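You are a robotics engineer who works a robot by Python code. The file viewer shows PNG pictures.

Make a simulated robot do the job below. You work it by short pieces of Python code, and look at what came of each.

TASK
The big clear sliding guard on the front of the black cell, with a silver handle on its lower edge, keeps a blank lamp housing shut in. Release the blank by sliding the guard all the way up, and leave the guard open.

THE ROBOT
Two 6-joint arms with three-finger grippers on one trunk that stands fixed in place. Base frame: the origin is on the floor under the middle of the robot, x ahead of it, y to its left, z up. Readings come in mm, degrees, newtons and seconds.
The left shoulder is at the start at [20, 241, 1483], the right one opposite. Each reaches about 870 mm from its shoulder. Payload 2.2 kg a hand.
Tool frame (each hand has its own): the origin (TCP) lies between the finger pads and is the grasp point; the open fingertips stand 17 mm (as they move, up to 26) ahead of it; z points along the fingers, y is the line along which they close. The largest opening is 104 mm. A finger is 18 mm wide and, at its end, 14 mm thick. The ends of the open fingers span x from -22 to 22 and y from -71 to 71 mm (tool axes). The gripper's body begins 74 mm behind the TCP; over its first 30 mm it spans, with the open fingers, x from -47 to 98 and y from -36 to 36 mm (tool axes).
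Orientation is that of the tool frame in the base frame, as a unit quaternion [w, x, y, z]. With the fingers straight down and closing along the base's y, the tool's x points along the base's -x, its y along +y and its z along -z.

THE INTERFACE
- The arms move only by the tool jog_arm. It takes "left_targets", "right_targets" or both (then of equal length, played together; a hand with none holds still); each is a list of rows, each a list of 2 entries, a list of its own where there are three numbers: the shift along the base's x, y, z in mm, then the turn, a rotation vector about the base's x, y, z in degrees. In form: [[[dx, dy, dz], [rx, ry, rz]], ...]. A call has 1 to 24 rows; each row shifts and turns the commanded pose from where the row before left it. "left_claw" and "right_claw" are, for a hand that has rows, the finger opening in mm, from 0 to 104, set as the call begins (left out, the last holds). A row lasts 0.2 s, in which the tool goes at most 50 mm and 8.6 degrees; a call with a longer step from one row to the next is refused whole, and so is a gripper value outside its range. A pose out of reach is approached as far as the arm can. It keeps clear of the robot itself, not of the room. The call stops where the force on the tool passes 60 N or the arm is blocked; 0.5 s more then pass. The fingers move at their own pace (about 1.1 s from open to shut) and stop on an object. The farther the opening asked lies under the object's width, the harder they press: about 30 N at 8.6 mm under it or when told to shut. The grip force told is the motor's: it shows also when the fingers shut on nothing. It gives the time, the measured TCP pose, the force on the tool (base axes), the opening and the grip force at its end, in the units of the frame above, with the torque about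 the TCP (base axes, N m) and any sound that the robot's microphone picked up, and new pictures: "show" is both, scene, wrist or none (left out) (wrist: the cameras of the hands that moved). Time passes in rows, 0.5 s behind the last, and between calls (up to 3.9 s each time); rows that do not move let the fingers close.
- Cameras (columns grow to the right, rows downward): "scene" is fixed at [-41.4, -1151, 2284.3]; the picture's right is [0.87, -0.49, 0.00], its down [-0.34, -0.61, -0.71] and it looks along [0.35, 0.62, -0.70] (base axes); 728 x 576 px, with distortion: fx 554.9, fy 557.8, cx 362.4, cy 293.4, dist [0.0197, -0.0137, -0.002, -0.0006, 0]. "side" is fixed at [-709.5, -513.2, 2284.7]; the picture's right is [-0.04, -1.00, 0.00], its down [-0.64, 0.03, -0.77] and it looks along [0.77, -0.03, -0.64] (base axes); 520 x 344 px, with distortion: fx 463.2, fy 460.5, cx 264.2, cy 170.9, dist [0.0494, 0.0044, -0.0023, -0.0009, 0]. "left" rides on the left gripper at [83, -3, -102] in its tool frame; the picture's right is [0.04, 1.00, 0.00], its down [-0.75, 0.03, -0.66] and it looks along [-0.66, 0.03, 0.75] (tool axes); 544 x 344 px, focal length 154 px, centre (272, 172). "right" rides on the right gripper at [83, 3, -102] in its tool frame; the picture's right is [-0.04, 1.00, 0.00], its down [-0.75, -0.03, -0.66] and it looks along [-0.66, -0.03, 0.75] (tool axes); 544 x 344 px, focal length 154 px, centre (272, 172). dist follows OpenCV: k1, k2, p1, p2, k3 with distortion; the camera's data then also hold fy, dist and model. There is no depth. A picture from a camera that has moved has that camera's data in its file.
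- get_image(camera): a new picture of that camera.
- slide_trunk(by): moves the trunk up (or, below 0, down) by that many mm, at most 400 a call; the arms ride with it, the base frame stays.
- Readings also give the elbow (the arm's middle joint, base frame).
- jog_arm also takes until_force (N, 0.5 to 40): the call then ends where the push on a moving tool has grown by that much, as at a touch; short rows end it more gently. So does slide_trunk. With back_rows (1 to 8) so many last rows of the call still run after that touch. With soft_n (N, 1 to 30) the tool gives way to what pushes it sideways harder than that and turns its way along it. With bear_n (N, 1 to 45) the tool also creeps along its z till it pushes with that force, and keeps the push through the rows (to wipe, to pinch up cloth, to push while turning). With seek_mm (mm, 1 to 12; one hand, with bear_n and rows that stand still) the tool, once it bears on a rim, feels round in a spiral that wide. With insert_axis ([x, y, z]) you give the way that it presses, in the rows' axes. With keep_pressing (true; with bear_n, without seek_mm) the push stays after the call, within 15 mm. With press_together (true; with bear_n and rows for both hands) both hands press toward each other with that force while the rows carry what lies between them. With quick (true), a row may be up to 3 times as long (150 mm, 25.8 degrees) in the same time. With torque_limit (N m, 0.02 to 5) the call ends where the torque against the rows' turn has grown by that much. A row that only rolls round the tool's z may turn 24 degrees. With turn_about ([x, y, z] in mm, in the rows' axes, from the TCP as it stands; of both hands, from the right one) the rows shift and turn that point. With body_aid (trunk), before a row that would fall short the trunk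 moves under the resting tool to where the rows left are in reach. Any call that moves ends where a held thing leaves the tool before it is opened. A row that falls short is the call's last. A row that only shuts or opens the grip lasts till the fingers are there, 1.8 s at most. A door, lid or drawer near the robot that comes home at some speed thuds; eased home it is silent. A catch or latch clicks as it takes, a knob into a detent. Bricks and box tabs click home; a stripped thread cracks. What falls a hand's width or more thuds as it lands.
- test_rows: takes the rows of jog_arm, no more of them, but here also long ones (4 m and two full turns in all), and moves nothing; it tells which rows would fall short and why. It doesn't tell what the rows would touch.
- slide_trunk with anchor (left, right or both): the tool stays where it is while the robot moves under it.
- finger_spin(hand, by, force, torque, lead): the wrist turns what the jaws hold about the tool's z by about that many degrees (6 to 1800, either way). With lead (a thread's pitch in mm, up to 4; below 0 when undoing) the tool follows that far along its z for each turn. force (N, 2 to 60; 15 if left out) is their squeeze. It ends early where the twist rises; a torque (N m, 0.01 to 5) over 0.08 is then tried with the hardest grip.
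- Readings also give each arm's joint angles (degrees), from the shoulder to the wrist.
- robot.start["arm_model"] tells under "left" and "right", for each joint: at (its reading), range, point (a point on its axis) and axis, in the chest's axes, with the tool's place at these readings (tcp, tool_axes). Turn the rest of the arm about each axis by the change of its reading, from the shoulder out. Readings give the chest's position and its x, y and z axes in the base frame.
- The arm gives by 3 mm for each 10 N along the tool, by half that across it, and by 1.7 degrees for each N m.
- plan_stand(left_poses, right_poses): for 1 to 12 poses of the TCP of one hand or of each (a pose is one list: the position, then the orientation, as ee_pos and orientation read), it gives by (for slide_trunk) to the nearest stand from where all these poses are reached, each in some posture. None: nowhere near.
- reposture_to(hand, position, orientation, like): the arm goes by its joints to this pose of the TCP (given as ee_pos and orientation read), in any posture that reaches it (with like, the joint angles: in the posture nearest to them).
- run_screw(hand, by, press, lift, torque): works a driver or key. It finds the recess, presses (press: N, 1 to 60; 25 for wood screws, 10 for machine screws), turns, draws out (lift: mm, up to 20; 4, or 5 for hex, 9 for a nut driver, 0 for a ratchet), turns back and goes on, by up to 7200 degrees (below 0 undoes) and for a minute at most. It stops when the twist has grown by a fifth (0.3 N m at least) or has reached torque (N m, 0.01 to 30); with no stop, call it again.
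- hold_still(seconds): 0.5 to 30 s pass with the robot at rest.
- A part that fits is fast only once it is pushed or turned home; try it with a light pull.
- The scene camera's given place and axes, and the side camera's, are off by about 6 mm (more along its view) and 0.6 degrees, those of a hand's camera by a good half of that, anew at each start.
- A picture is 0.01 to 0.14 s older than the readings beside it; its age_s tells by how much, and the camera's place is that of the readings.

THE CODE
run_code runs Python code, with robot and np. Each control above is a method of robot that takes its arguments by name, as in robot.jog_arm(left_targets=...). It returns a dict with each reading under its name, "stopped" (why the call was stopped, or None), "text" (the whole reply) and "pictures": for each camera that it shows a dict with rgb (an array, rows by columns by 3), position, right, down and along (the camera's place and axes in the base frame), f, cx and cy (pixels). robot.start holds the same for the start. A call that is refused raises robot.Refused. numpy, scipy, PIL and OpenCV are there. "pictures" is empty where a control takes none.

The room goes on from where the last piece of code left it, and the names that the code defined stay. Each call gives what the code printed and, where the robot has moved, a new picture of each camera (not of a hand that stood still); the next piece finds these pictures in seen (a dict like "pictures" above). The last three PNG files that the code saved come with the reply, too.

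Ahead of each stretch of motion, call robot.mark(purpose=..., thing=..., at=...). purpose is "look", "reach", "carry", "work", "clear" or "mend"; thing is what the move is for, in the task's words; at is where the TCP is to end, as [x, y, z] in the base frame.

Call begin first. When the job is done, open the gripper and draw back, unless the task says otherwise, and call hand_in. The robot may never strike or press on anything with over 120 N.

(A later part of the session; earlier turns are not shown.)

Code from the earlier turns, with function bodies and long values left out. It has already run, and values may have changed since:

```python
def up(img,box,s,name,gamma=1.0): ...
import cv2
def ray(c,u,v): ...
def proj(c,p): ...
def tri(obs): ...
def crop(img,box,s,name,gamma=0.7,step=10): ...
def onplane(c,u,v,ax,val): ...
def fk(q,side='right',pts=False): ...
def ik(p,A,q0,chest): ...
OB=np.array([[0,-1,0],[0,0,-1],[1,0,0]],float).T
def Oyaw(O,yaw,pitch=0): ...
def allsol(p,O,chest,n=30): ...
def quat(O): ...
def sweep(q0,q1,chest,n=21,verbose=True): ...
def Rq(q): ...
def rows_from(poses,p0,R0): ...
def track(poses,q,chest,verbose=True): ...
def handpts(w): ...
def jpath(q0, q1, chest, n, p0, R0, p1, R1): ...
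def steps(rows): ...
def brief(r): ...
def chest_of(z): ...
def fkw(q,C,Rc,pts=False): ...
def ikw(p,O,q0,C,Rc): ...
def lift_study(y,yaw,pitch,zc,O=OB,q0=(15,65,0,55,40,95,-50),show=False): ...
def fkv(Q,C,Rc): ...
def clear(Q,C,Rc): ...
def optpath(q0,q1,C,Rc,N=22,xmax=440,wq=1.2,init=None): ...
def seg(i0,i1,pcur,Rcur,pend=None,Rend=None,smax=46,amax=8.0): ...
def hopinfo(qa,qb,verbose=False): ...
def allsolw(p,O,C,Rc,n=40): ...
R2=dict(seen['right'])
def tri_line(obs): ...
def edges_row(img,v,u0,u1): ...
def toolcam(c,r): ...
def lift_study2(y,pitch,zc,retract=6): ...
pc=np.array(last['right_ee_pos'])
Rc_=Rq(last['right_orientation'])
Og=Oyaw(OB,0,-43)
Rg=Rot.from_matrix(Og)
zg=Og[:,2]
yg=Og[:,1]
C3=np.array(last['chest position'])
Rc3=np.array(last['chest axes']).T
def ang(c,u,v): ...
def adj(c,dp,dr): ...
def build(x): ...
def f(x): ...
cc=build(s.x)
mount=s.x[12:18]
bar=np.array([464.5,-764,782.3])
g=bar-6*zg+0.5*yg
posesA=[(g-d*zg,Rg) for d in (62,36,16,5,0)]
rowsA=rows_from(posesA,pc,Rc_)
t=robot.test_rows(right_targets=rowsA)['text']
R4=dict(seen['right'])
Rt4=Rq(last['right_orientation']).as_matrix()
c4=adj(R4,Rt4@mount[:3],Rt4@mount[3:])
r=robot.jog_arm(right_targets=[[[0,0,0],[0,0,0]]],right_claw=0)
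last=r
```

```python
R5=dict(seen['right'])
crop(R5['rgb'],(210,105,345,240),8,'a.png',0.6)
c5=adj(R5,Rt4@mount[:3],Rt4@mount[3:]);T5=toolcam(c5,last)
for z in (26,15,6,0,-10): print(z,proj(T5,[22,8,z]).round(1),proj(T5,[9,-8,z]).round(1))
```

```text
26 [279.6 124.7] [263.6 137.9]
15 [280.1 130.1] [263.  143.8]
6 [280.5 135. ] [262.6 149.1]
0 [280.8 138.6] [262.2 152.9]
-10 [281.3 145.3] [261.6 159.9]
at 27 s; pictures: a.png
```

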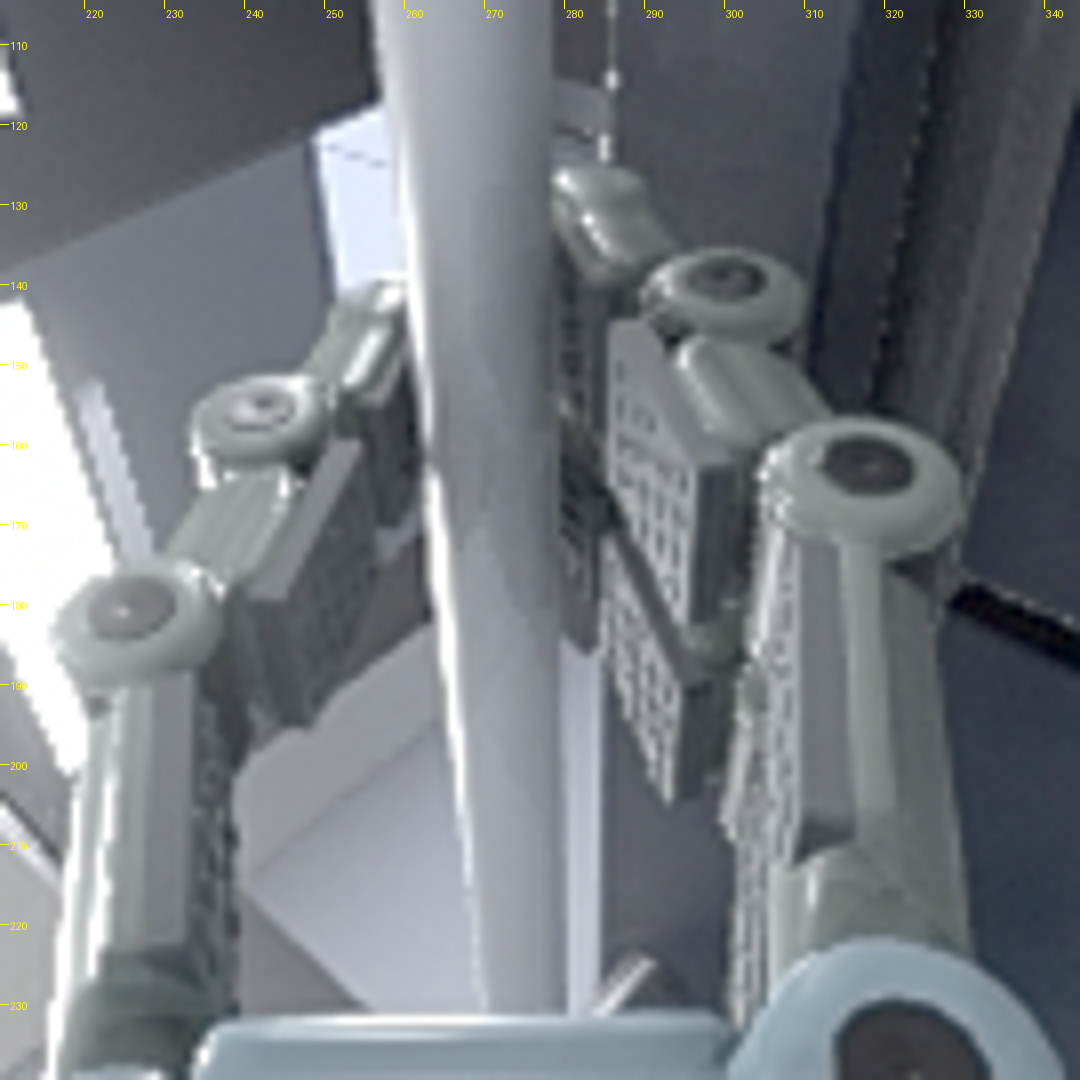

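```python
robot.mark(purpose="work",thing="sliding guard",at=[461,-764,1178])
r=robot.slide_trunk(by=400,until_force=35);print(r['text']);last=r
```

```text
time_s: 52.0
left_ee_pos: [434.8, 665.6, 1333.0]
left_orientation: [0.0, 0.0, 1.0, 0.002]
left_ft_force: [1.0, 0.1, 0.6]
left_ft_torque: [-0.03, 0.0, -0.02]
left_width: 104.1
left_grip_force: 0.1
left_joint angles: [-31.4, 136.3, 0.0, 36.8, -36.1, 99.0, 145.9]
left_elbow: [185.8, 477.0, 1471.5]
right_ee_pos: [462.1, -764.2, 1171.1]
right_orientation: [0.648, -0.283, 0.286, -0.646]
right_ft_force: [4.7, 2.9, -13.2]
right_ft_torque: [-0.03, 0.13, -0.11]
right_width: 10.4
right_grip_force: 29.6
right_joint angles: [15.5, 59.3, 0.0, 39.5, -153.4, -68.2, 135.5]
right_elbow: [98.7, -534.4, 1115.5]
trunk travel left (down, up): [-475.0, 267.0]
chest position: [8.7, -0.7, 1280.9]
chest axes: [[0.9996, 0.0001, -0.0288], [-0.0001, 1.0, 0.001], [0.0288, -0.001, 0.9996]]
at 52 s; pictures: scene, right, left, side
```

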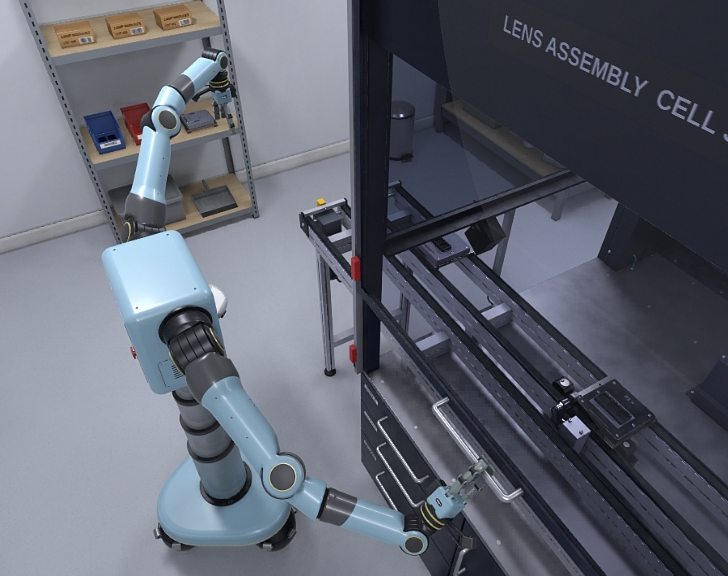

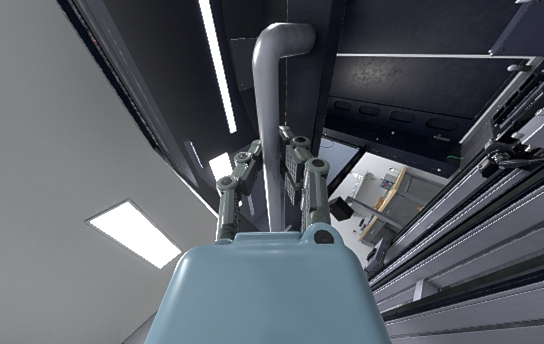

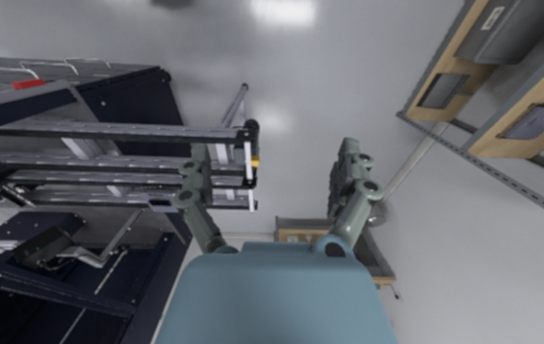

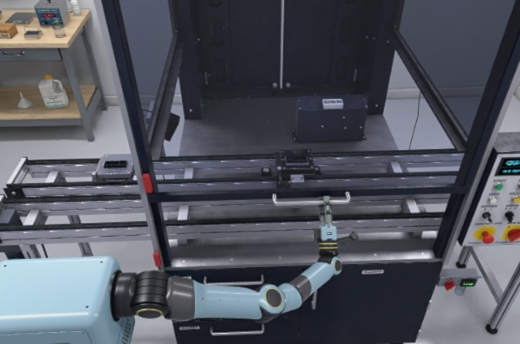

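```python
R6=dict(seen['right']);Rt6=Rq(last['right_orientation']).as_matrix();c6=adj(R6,Rt6@mount[:3],Rt6@mount[3:])
crop(R6['rgb'],(110,100,220,200),10,'a.png',0.5)
crop(R2['rgb'],(110,100,220,200),10,'b.png',0.5)
for z in (1850,2244,2400,2500,2600,2700): print(z,proj(c6,[507,-165,z]).round(1),proj(cc['R2'],[507,-165,z]).round(1))
```

```text
1850 [198.6 194.5] [171.8 156.4]
2244 [173.  167.7] [155.3 141.1]
2400 [165.3 159.7] [150.  136.2]
2500 [160.9 155.1] [147.  133.3]
2600 [156.9 150.8] [144.1 130.6]
2700 [153.2 147. ] [141.4 128.1]
at 52 s; pictures: a.png, b.png
```

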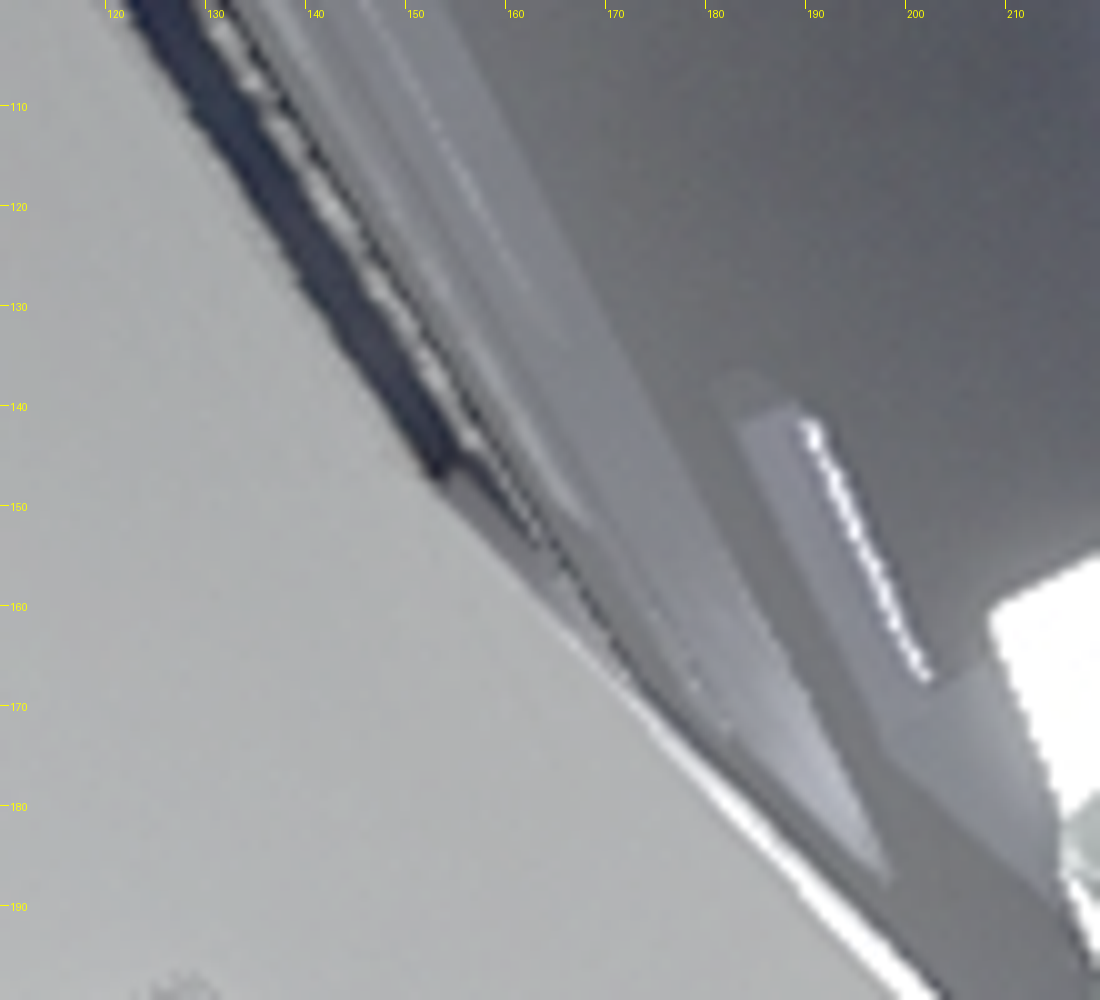

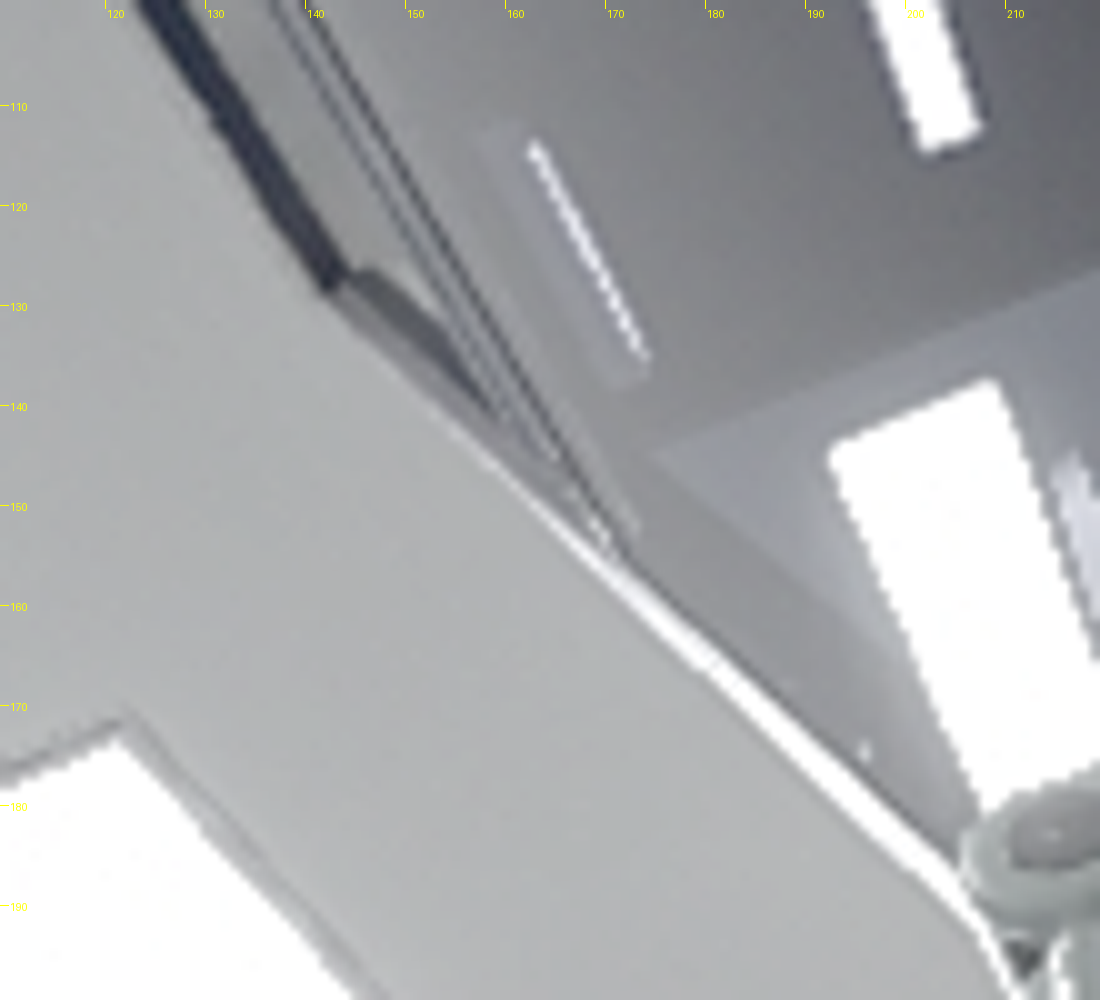

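```python
robot.mark(purpose="work",thing="sliding guard",at=[461,-764,1438])
r=robot.slide_trunk(by=float(last['trunk travel left (down, up)'][1]),until_force=20);print(r['text']);last=r
```

```text
time_s: 69.2
left_ee_pos: [438.2, 665.7, 1599.5]
left_orientation: [0.0, 0.0, 1.0, 0.001]
left_ft_force: [-0.9, 0.5, 0.6]
left_ft_torque: [0.01, 0.01, 0.0]
left_width: 104.1
left_grip_force: 0.0
left_joint angles: [-35.7, 137.1, 0.0, 33.7, -34.3, 99.7, 144.9]
left_elbow: [192.4, 475.4, 1731.6]
right_ee_pos: [468.6, -764.3, 1438.3]
right_orientation: [-0.647, 0.281, -0.286, 0.649]
right_ft_force: [15.0, 2.4, -14.1]
right_ft_torque: [-0.13, -0.02, -0.14]
right_width: 9.8
right_grip_force: 24.8
right_joint angles: [18.4, 57.7, 0.0, 36.4, -157.7, -68.5, 136.7]
right_elbow: [106.3, -532.8, 1384.3]
trunk travel left (down, up): [-742.0, 0.0]
chest position: [4.4, -1.9, 1547.7]
chest axes: [[1.0, 0.0002, -0.003], [-0.0002, 1.0, 0.001], [0.003, -0.001, 1.0]]
at 69 s; pictures: scene, right, left, side
```

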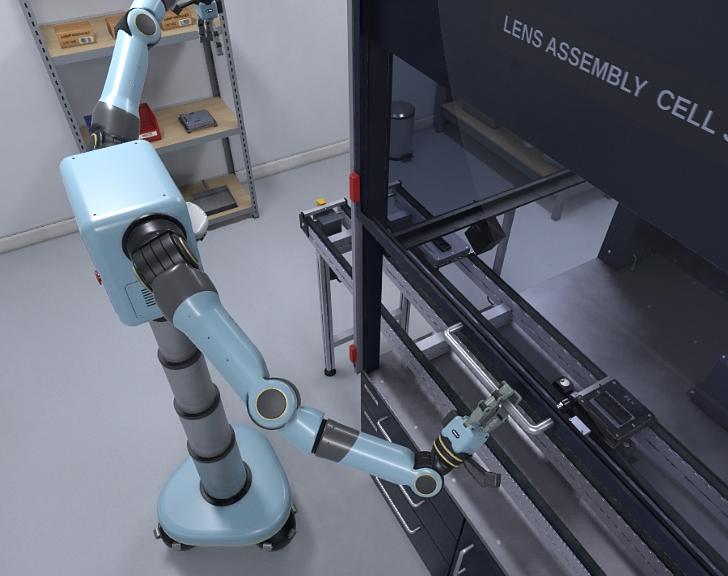

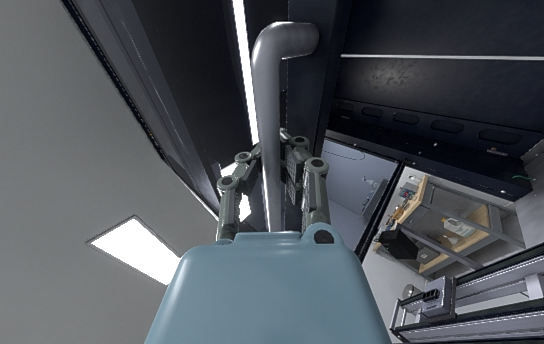

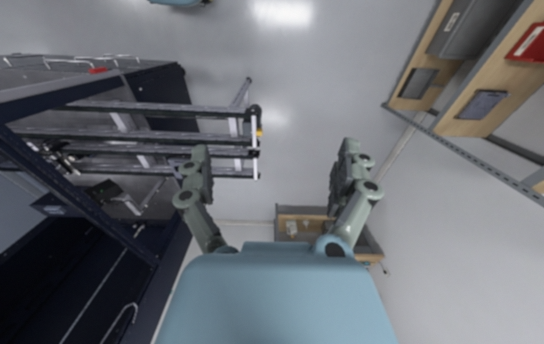

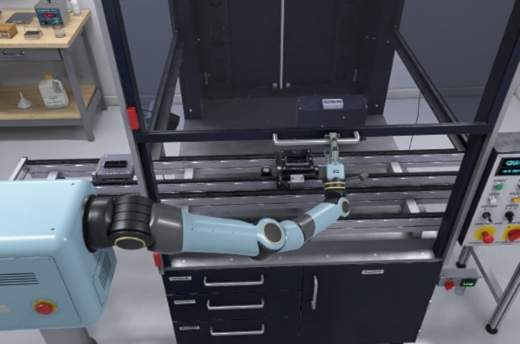

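```python
R7=dict(seen['right']);Rt7=Rq(last['right_orientation']).as_matrix();c7=adj(R7,Rt7@mount[:3],Rt7@mount[3:])
crop(R7['rgb'],(120,115,230,215),10,'a.png',0.5)
crop(R7['rgb'],(210,10,345,240),5,'b.png',0.6)
for z in (2400,2500,2550,2600,2650,2700): print(z,proj(c7,[507,-165,z]).round(1))
for n in (6,7,8,9):
    print(n*20,robot.test_rows(right_targets=[[[0,0,20],[0,0,0]]]*n)['text'])
```

```text
2400 [177.5 174.3]
2500 [171.9 168.4]
2550 [169.3 165.6]
2600 [166.9 163. ]
2650 [164.5 160.5]
2700 [162.2 158.1]
120 every row is in reach
140 every row is in reach
160 every row is in reach
180 every row is in reach
at 69 s; pictures: scene, side, a.png, b.png
```

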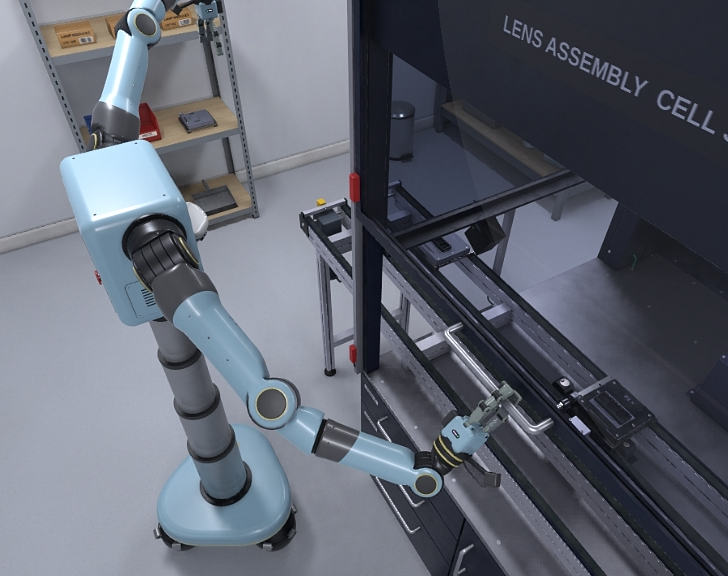

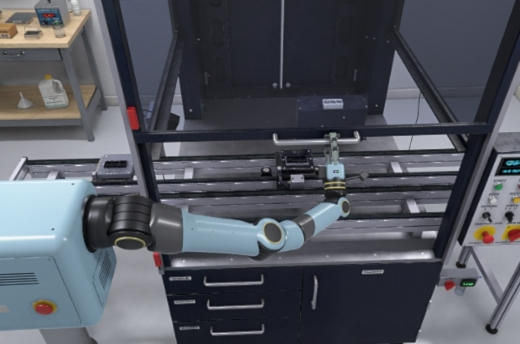

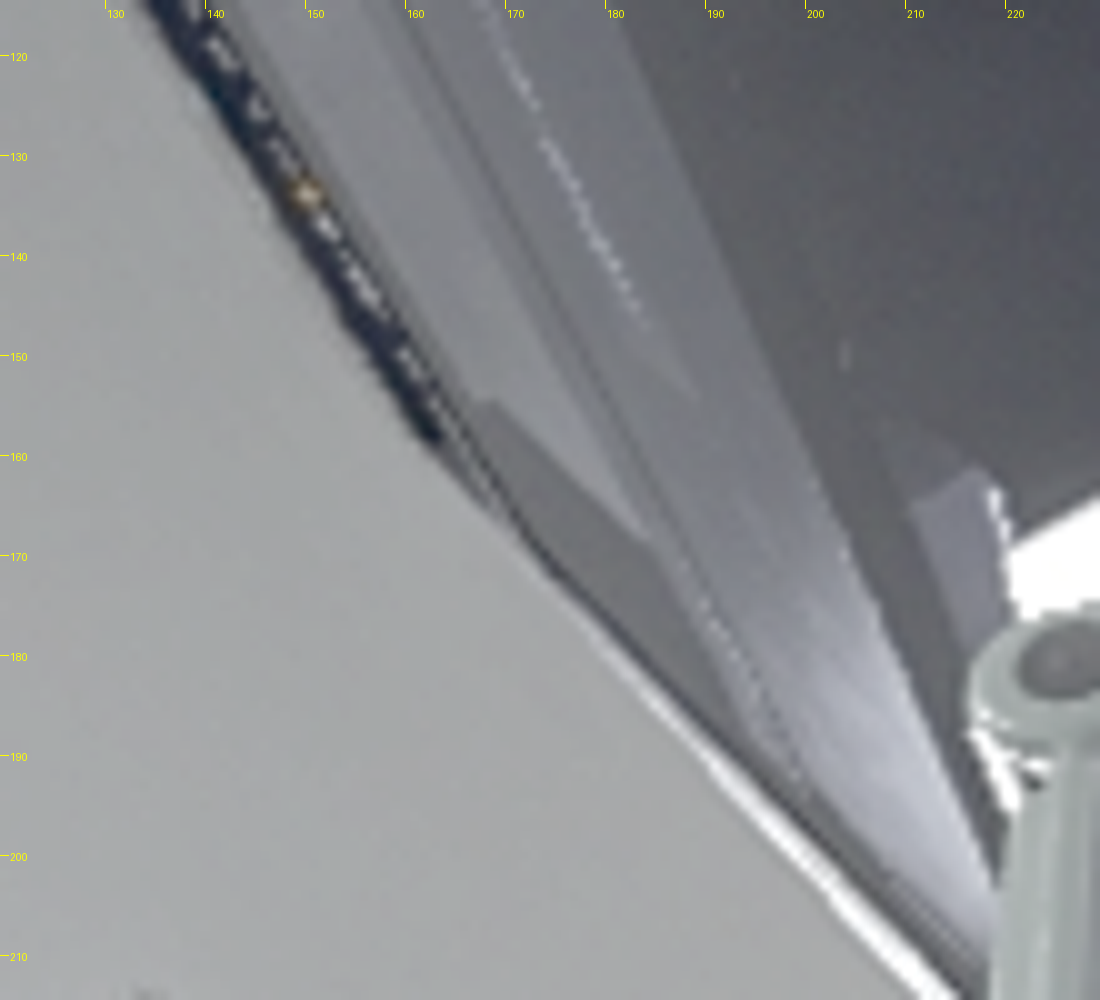

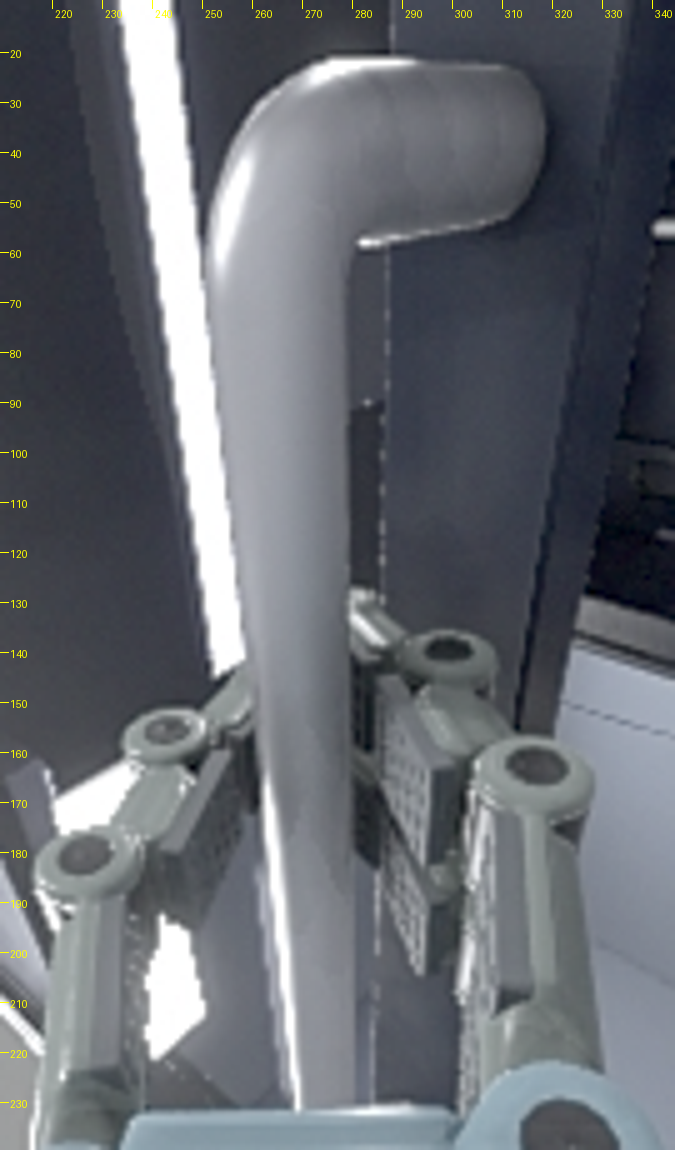

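```python
robot.mark(purpose="work",thing="sliding guard",at=[466,-764,1585])
r=robot.jog_arm(right_targets=[[[0,0,15],[0,0,0]]]*12,until_force=15);print(r['text']);last=r
```

```text
time_s: 76.9
left_ee_pos: [439.2, 665.0, 1599.3]
left_orientation: [-0.001, 0.0, 1.0, 0.002]
left_ft_force: [0.0, -0.5, 0.7]
left_ft_torque: [-0.01, 0.03, 0.0]
left_width: 104.1
left_grip_force: 0.0
left_joint angles: [-36.1, 137.2, 0.0, 33.1, -34.0, 99.9, 144.6]
left_elbow: [196.6, 475.0, 1734.8]
right_ee_pos: [467.2, -764.3, 1618.8]
right_orientation: [-0.647, 0.283, -0.287, 0.647]
right_ft_force: [16.3, 1.3, -13.4]
right_ft_torque: [-0.09, 0.0, -0.1]
right_width: 9.5
right_grip_force: 25.0
right_joint angles: [-8.7, 87.2, 0.0, 61.4, -113.0, -57.9, 124.3]
right_elbow: [45.8, -583.6, 1524.6]
right joints allow a turn about the tool's z of: [50.0, -290.0]
trunk travel left (down, up): [-742.0, 0.0]
chest position: [5.3, -2.1, 1547.9]
chest axes: [[1.0, 0.0001, -0.0035], [-0.0001, 1.0, 0.0013], [0.0035, -0.0013, 1.0]]
at 77 s; pictures: scene, right, side
```

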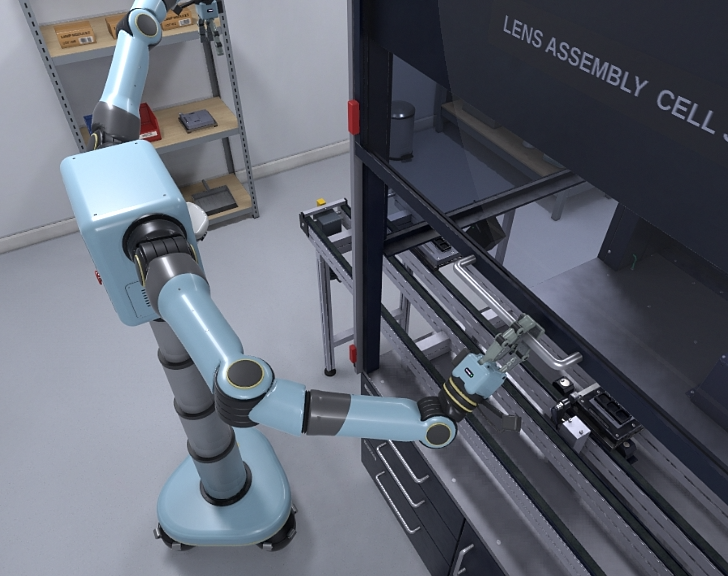

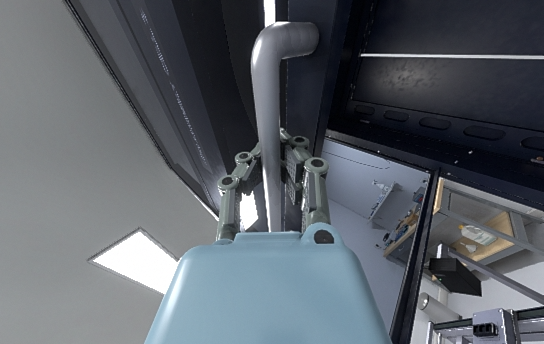

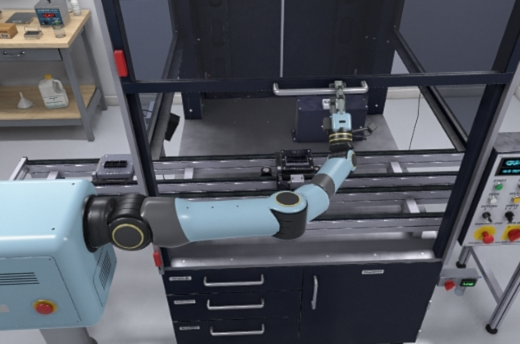

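```python
R8=dict(seen['right']);Rt8=Rq(last['right_orientation']).as_matrix();c8=adj(R8,Rt8@mount[:3],Rt8@mount[3:])
crop(R8['rgb'],(120,115,230,215),10,'a.png',0.5)
crop(R8['rgb'],(40,0,200,130),8,'b.png',0.5)
for z in (2600,2650,2700,2750,2800,2850): print(z,proj(c8,[507,-165,z]).round(1),proj(c8,[507,-800,z]).round(1))
C8=np.array(last['chest position']);Rc8=np.array(last['chest axes']).T
q8=np.array(last['right_joint angles']);p8=np.array(last['right_ee_pos'])
for dp,yaw in ((0,0),(3,0),(5,0),(8,0),(0,5),(0,8),(3,4),(4,6)):
    out=[]
    for d in (0,20,40,60,100,140,200):
        q,e=ikw(p8+[0,0,d],Oyaw(OB,yaw,-43-dp),[0,75,0,55,-125,-62,130],C8,Rc8);out.append((d,round(q[1]),round(q[3]),round(q[4]),round(e)))
    print(dp,yaw,out)
```

```text
2600 [176.2 173.3] [108.3  62.2]
2650 [173.4 170.4] [106.4  61.8]
2700 [170.7 167.5] [104.6  61.3]
2750 [168.1 164.8] [103.   60.9]
2800 [165.7 162.3] [101.4  60.5]
2850 [163.3 159.8] [100.   60.2]
0 0 [(0, 85, 61, -116, 0), (20, 90, 61, -110, 1), (40, 90, 61, -113, 3), (60, 90, 61, -116, 4), (100, 90, 61, -122, 4), (140, 88, 61, -136, 0), (200, 105, 57, -108, 0)]
3 0 [(0, 78, 59, -128, 0), (20, 81, 60, -125, 0), (40, 84, 61, -122, 0), (60, 86, 61, -120, 0), (100, 86, 61, -126, 0), (140, 81, 60, -147, 0), (200, 107, 57, -100, 0)]
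5 0 [(0, 76, 58, -132, 0), (20, 78, 59, -130, 0), (40, 80, 60, -129, 0), (60, 81, 60, -129, 0), (100, 81, 60, -135, 0), (140, 79, 59, -150, 0), (200, 108, 56, -96, 0)]
8 0 [(0, 72, 55, -138, 0), (20, 74, 57, -136, 0), (40, 75, 58, -136, 0), (60, 76, 58, -136, 0), (100, 77, 59, -141, 0), (140, 76, 58, -154, 0), (200, 75, 61, -164, 11)]
0 5 [(0, 78, 56, -137, 0), (20, 81, 57, -135, 0), (40, 83, 58, -134, 0), (60, 84, 58, -134, 0), (100, 83, 58, -145, 0), (140, 80, 57, -164, 1), (200, 108, 52, -106, 0)]
0 8 [(0, 76, 52, -147, 0), (20, 77, 53, -147, 0), (40, 79, 54, -147, 0), (60, 79, 54, -149, 0), (100, 79, 54, -159, 0), (140, 104, 53, -107, 0), (200, 110, 48, -104, 0)]
3 4 [(0, 75, 55, -139, 0), (20, 77, 56, -138, 0), (40, 79, 57, -138, 0), (60, 80, 57, -138, 0), (100, 80, 57, -146, 0), (140, 78, 56, -163, 0), (200, 109, 52, -100, 0)]
4 6 [(0, 73, 52, -146, 0), (20, 75, 53, -146, 0), (40, 76, 54, -146, 0), (60, 77, 55, -147, 0), (100, 77, 55, -155, 0), (140, 77, 56, -164, 3), (200, 110, 50, -97, 0)]
at 77 s; pictures: a.png, b.png
```

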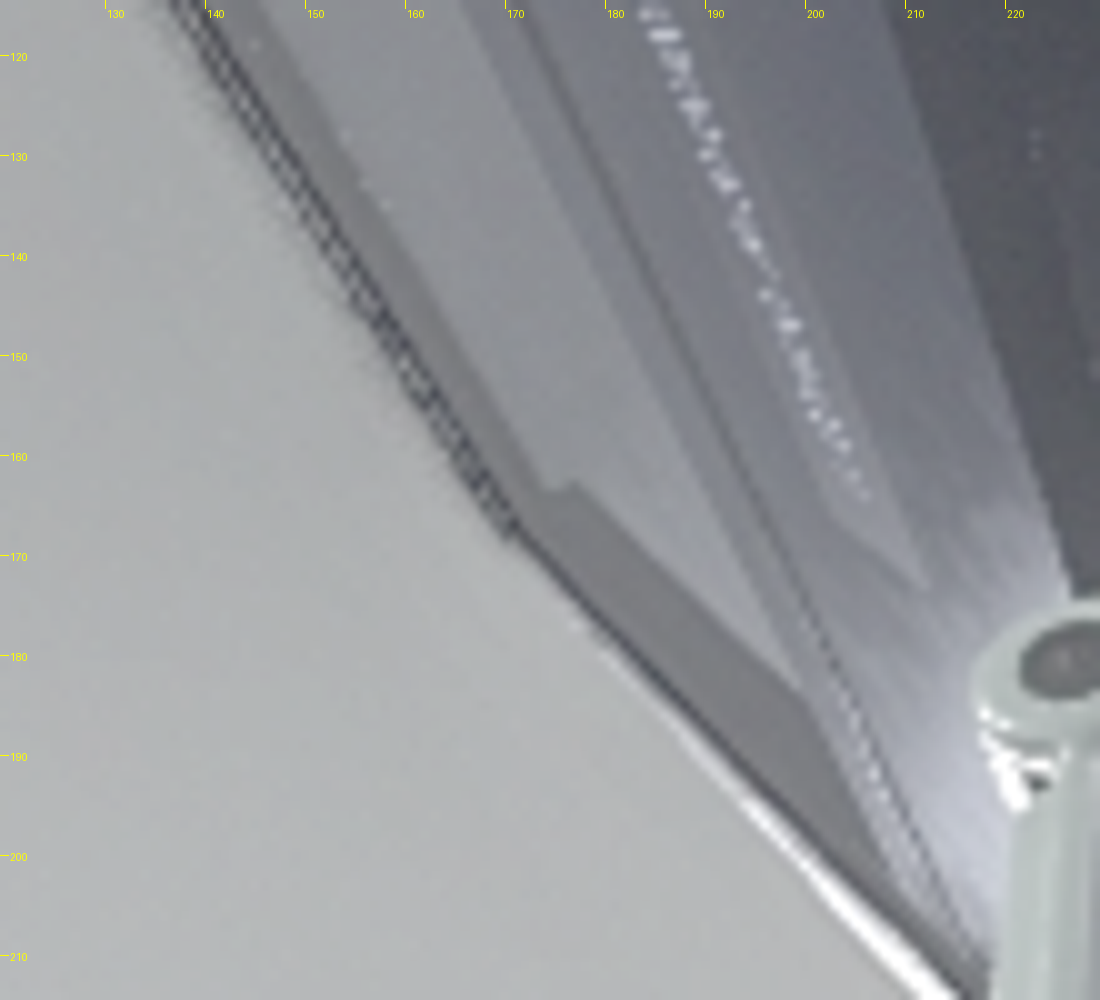

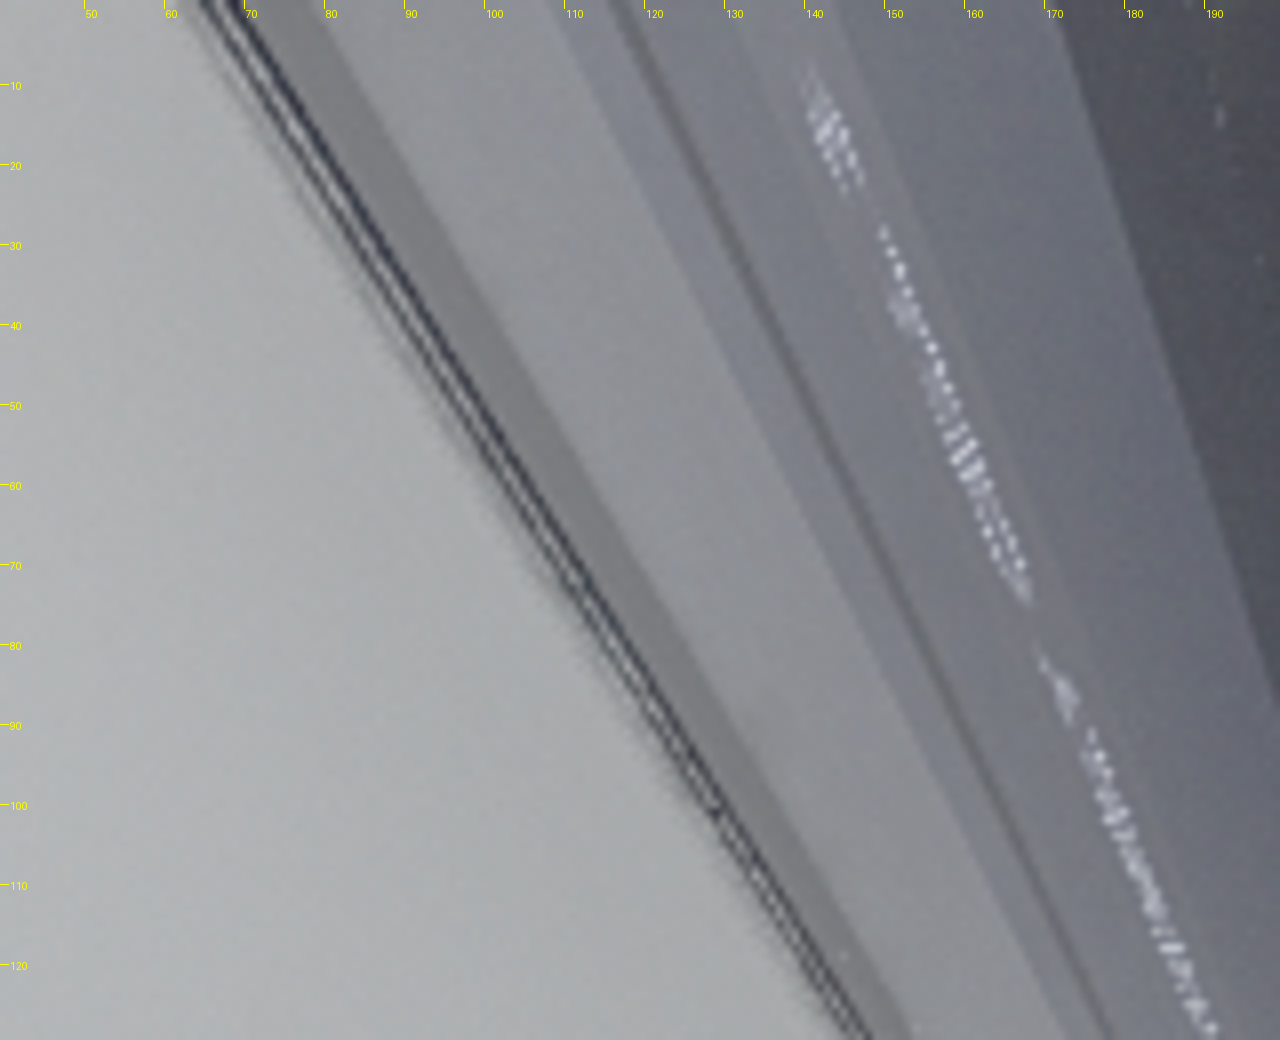

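```python
rowsL=[[[0,0,4],[0,-1.0,0]]]*5+[[[0,0,8],[0,0,0]]]*10
t=robot.test_rows(right_targets=rowsL)['text'];print(t)
if t.startswith('every row'):
    robot.mark(purpose="work",thing="sliding guard",at=[467,-764,1635])
    r=robot.jog_arm(right_targets=rowsL,until_force=15);print(r['text']);last=r
```

```text
every row is in reach
time_s: 79.8
left_ee_pos: [441.0, 665.0, 1600.1]
left_orientation: [-0.001, 0.0, 1.0, 0.002]
left_ft_force: [-0.4, -0.7, 0.4]
left_ft_torque: [0.0, 0.01, 0.02]
left_width: 104.1
left_grip_force: 0.0
left_joint angles: [-35.5, 136.8, 0.0, 34.8, -34.5, 98.8, 145.2]
left_elbow: [189.1, 476.8, 1740.8]
right_ee_pos: [470.4, -764.3, 1660.6]
right_orientation: [-0.66, 0.252, -0.255, 0.66]
right_ft_force: [21.7, -6.5, 0.7]
right_ft_torque: [-0.13, -0.23, 0.03]
right_width: 3.6
right_grip_force: 27.7
right_joint angles: [11.6, 78.4, 0.0, 59.2, -131.1, -51.0, 130.0]
right_elbow: [63.6, -576.6, 1492.9]
right joints allow a turn about the tool's z of: [40.0, -300.0]
trunk travel left (down, up): [-744.0, -2.0]
chest position: [7.5, -1.9, 1552.2]
chest axes: [[1.0, 0.0002, -0.0037], [-0.0002, 1.0, 0.0014], [0.0037, -0.0014, 1.0]]
stopped in row 9 (right hand): the force on the tool changed by as much as was asked; the commanded pose now lies on the row's line, as far along as the tool got
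at 80 s; pictures: scene, right, side
```

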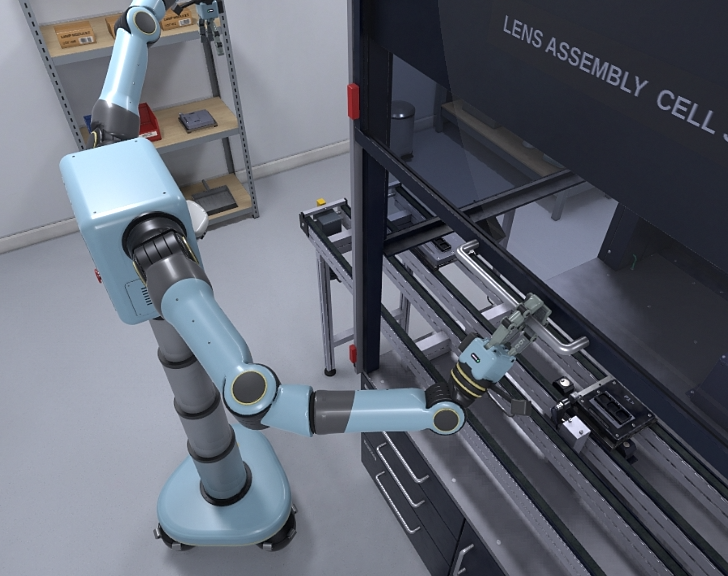

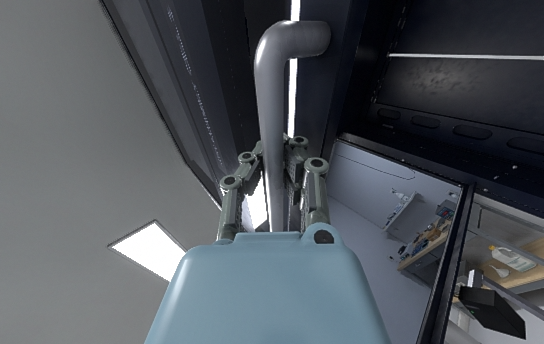

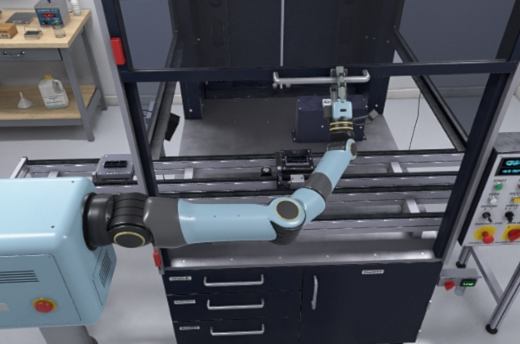

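```python
S9=dict(seen['scene']);D9=dict(seen['side']);R9=dict(seen['right'])
def redblobs(img,box):
    a=img.astype(int);msk=((a[...,0]-a[...,1]>45)&(a[...,0]-a[...,2]>35)).astype(np.uint8)
    m2=np.zeros_like(msk);m2[box[1]:box[3],box[0]:box[2]]=msk[box[1]:box[3],box[0]:box[2]]
    n,lab,stt,cen=cv2.connectedComponentsWithStats(m2);return [(cen[i].round(2),stt[i][4]) for i in range(1,n) if stt[i][4]>30]
print(redblobs(S9['rgb'],(340,0,370,400)),redblobs(D9['rgb'],(100,0,180,290)))
crop(S9['rgb'],(440,220,610,380),6,'a.png',0.6)
crop(R9['rgb'],(120,10,350,245),5,'b.png',0.55)
crop(D9['rgb'],(260,50,380,110),9,'c.png',0.6)
```

```text
[(array([352.83, 100.59]), np.int32(382)), (array([352.47, 353.06]), np.int32(93))] [(array([117.43,  50.57]), np.int32(279)), (array([156.78, 258.51]), np.int32(82))]
at 80 s; pictures: a.png, b.png, c.png
```

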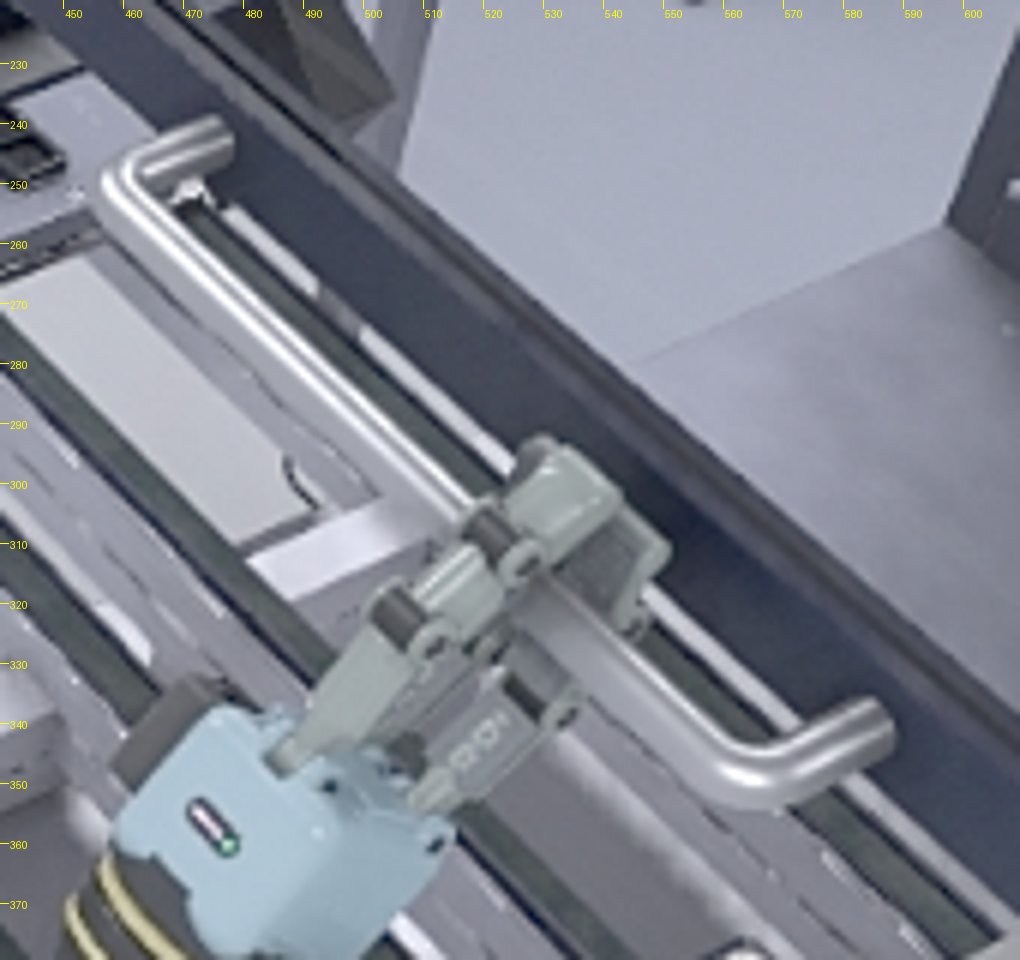

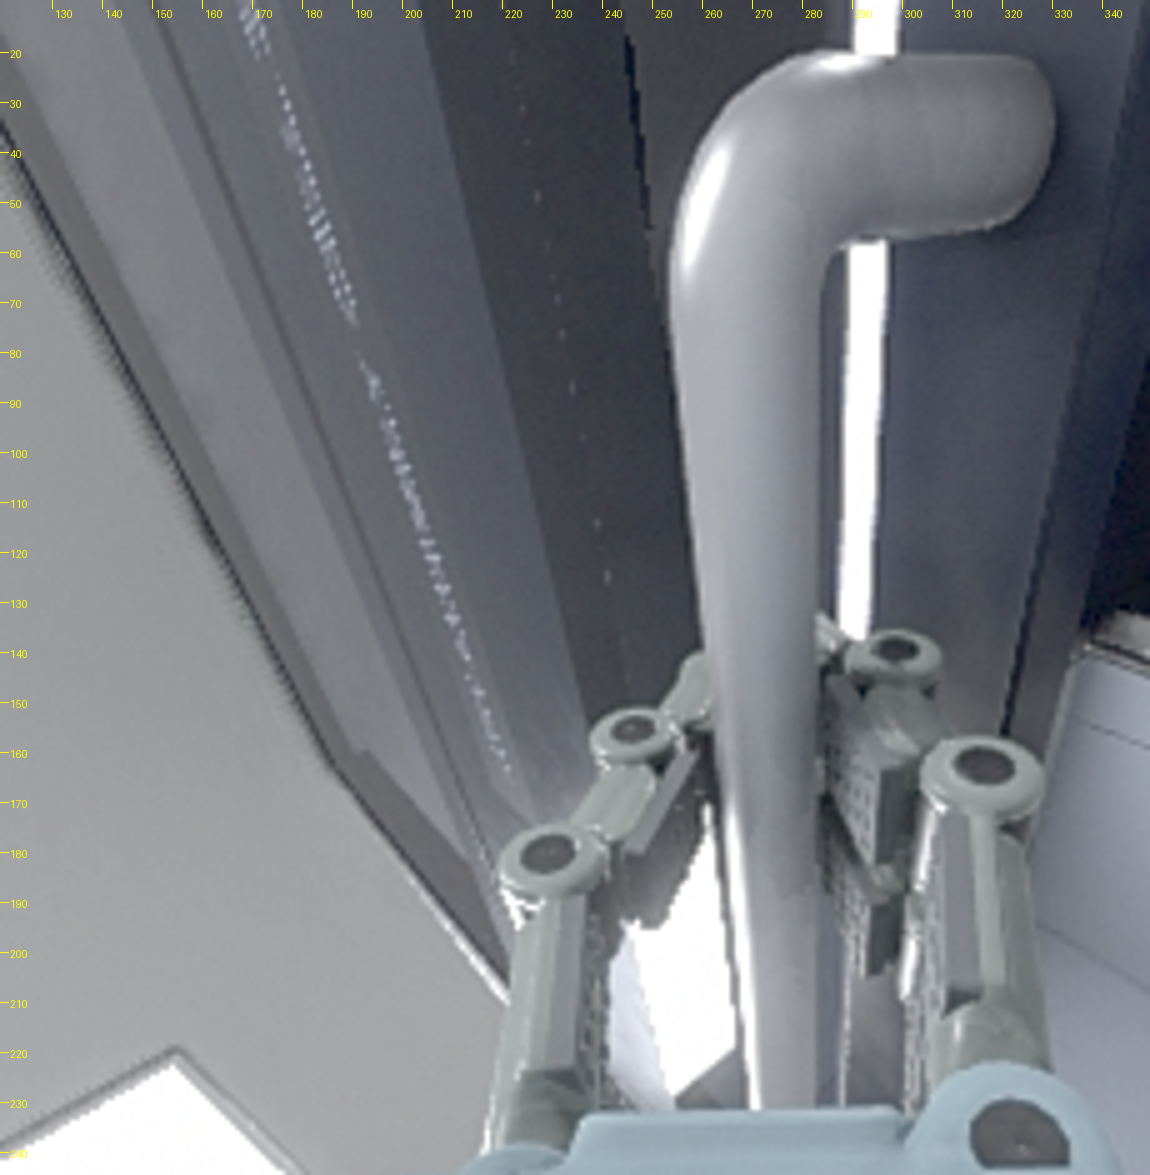

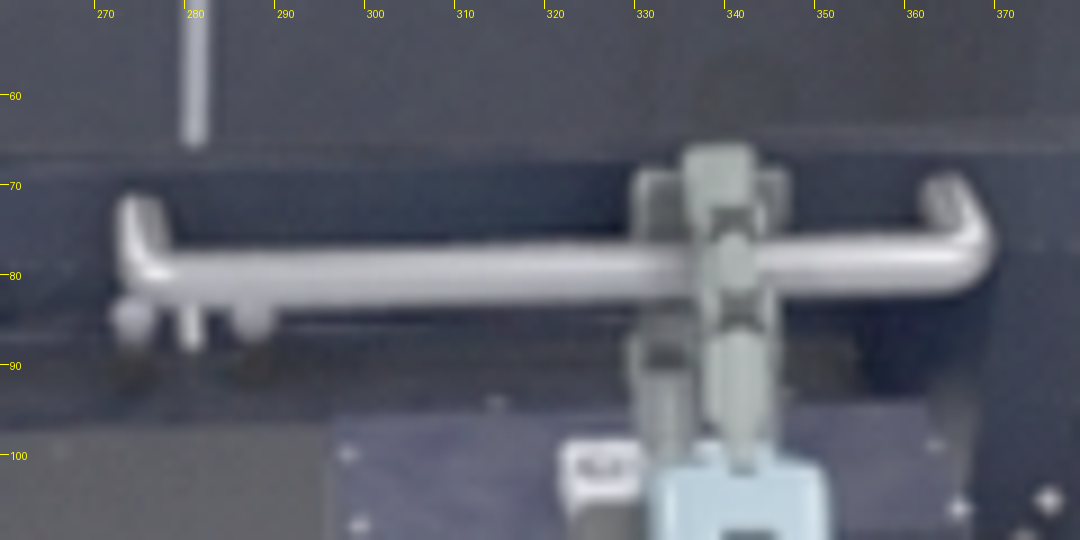

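```python
print(onplane(cc['S'],457,250.5,0,463.5),onplane(cc['S'],565,353,0,465),tri([(cc['S'],457,250.5),(cc['D'],275,80.5)]),tri([(cc['S'],565,353),(cc['D'],367.3,78.7)]))
print('start',tri([(cc['S'],420.3,485.3),(cc['D'],273.4,274.6)]),tri([(cc['S'],477.8,570.3),(cc['D'],338.3,272)]))
Rt9=Rq(last['right_orientation']).as_matrix();c9=adj(R9,Rt9@mount[:3],Rt9@mount[3:])
print(R9['rgb'][100,250:290].mean(1).round(0))
w=abs(ang(c9,255.8,100)-ang(c9,283.3,100));rho=16.6/w;a=(ang(c9,255.8,100)+ang(c9,283.3,100))/2
b=c9['position'][[0,2]]+rho*np.array([np.cos(a),np.sin(a)]);print('bar by hand cam',b,Rt9.T@(np.array([b[0],-764,b[1]])-last['right_ee_pos']))
print(robot.test_rows(right_targets=[[[0,0,5],[0,0,0]]]*12)['text'])
```

```text
[ 463. -590. 1657.] [ 465. -850. 1655.] (array([ 468. , -584.8, 1650.9]), [0.4, 0.4]) (array([ 469.3, -847.4, 1648.3]), [0.7, 0.7])
start (array([ 464. , -585.7,  780.5]), [0.6, 0.6]) (array([ 465.1, -847.8,  780.9]), [0.1, 0.1])
[ 19.  20.  19.  18.  18.  13.  43. 135. 131. 129. 129. 130. 129. 127.
 125. 125. 123. 121. 120. 117. 113. 109. 105. 101.  97.  93.  88.  83.
  79.  76.  70.  69.  65.  57.  36.  39.  41.  33.  97. 255.]
bar by hand cam [ 465.73430486 1653.10052651] [-0.26319289  1.55470679 -8.69565582]
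every row is in reach
at 80 s; pictures: scene, side
```

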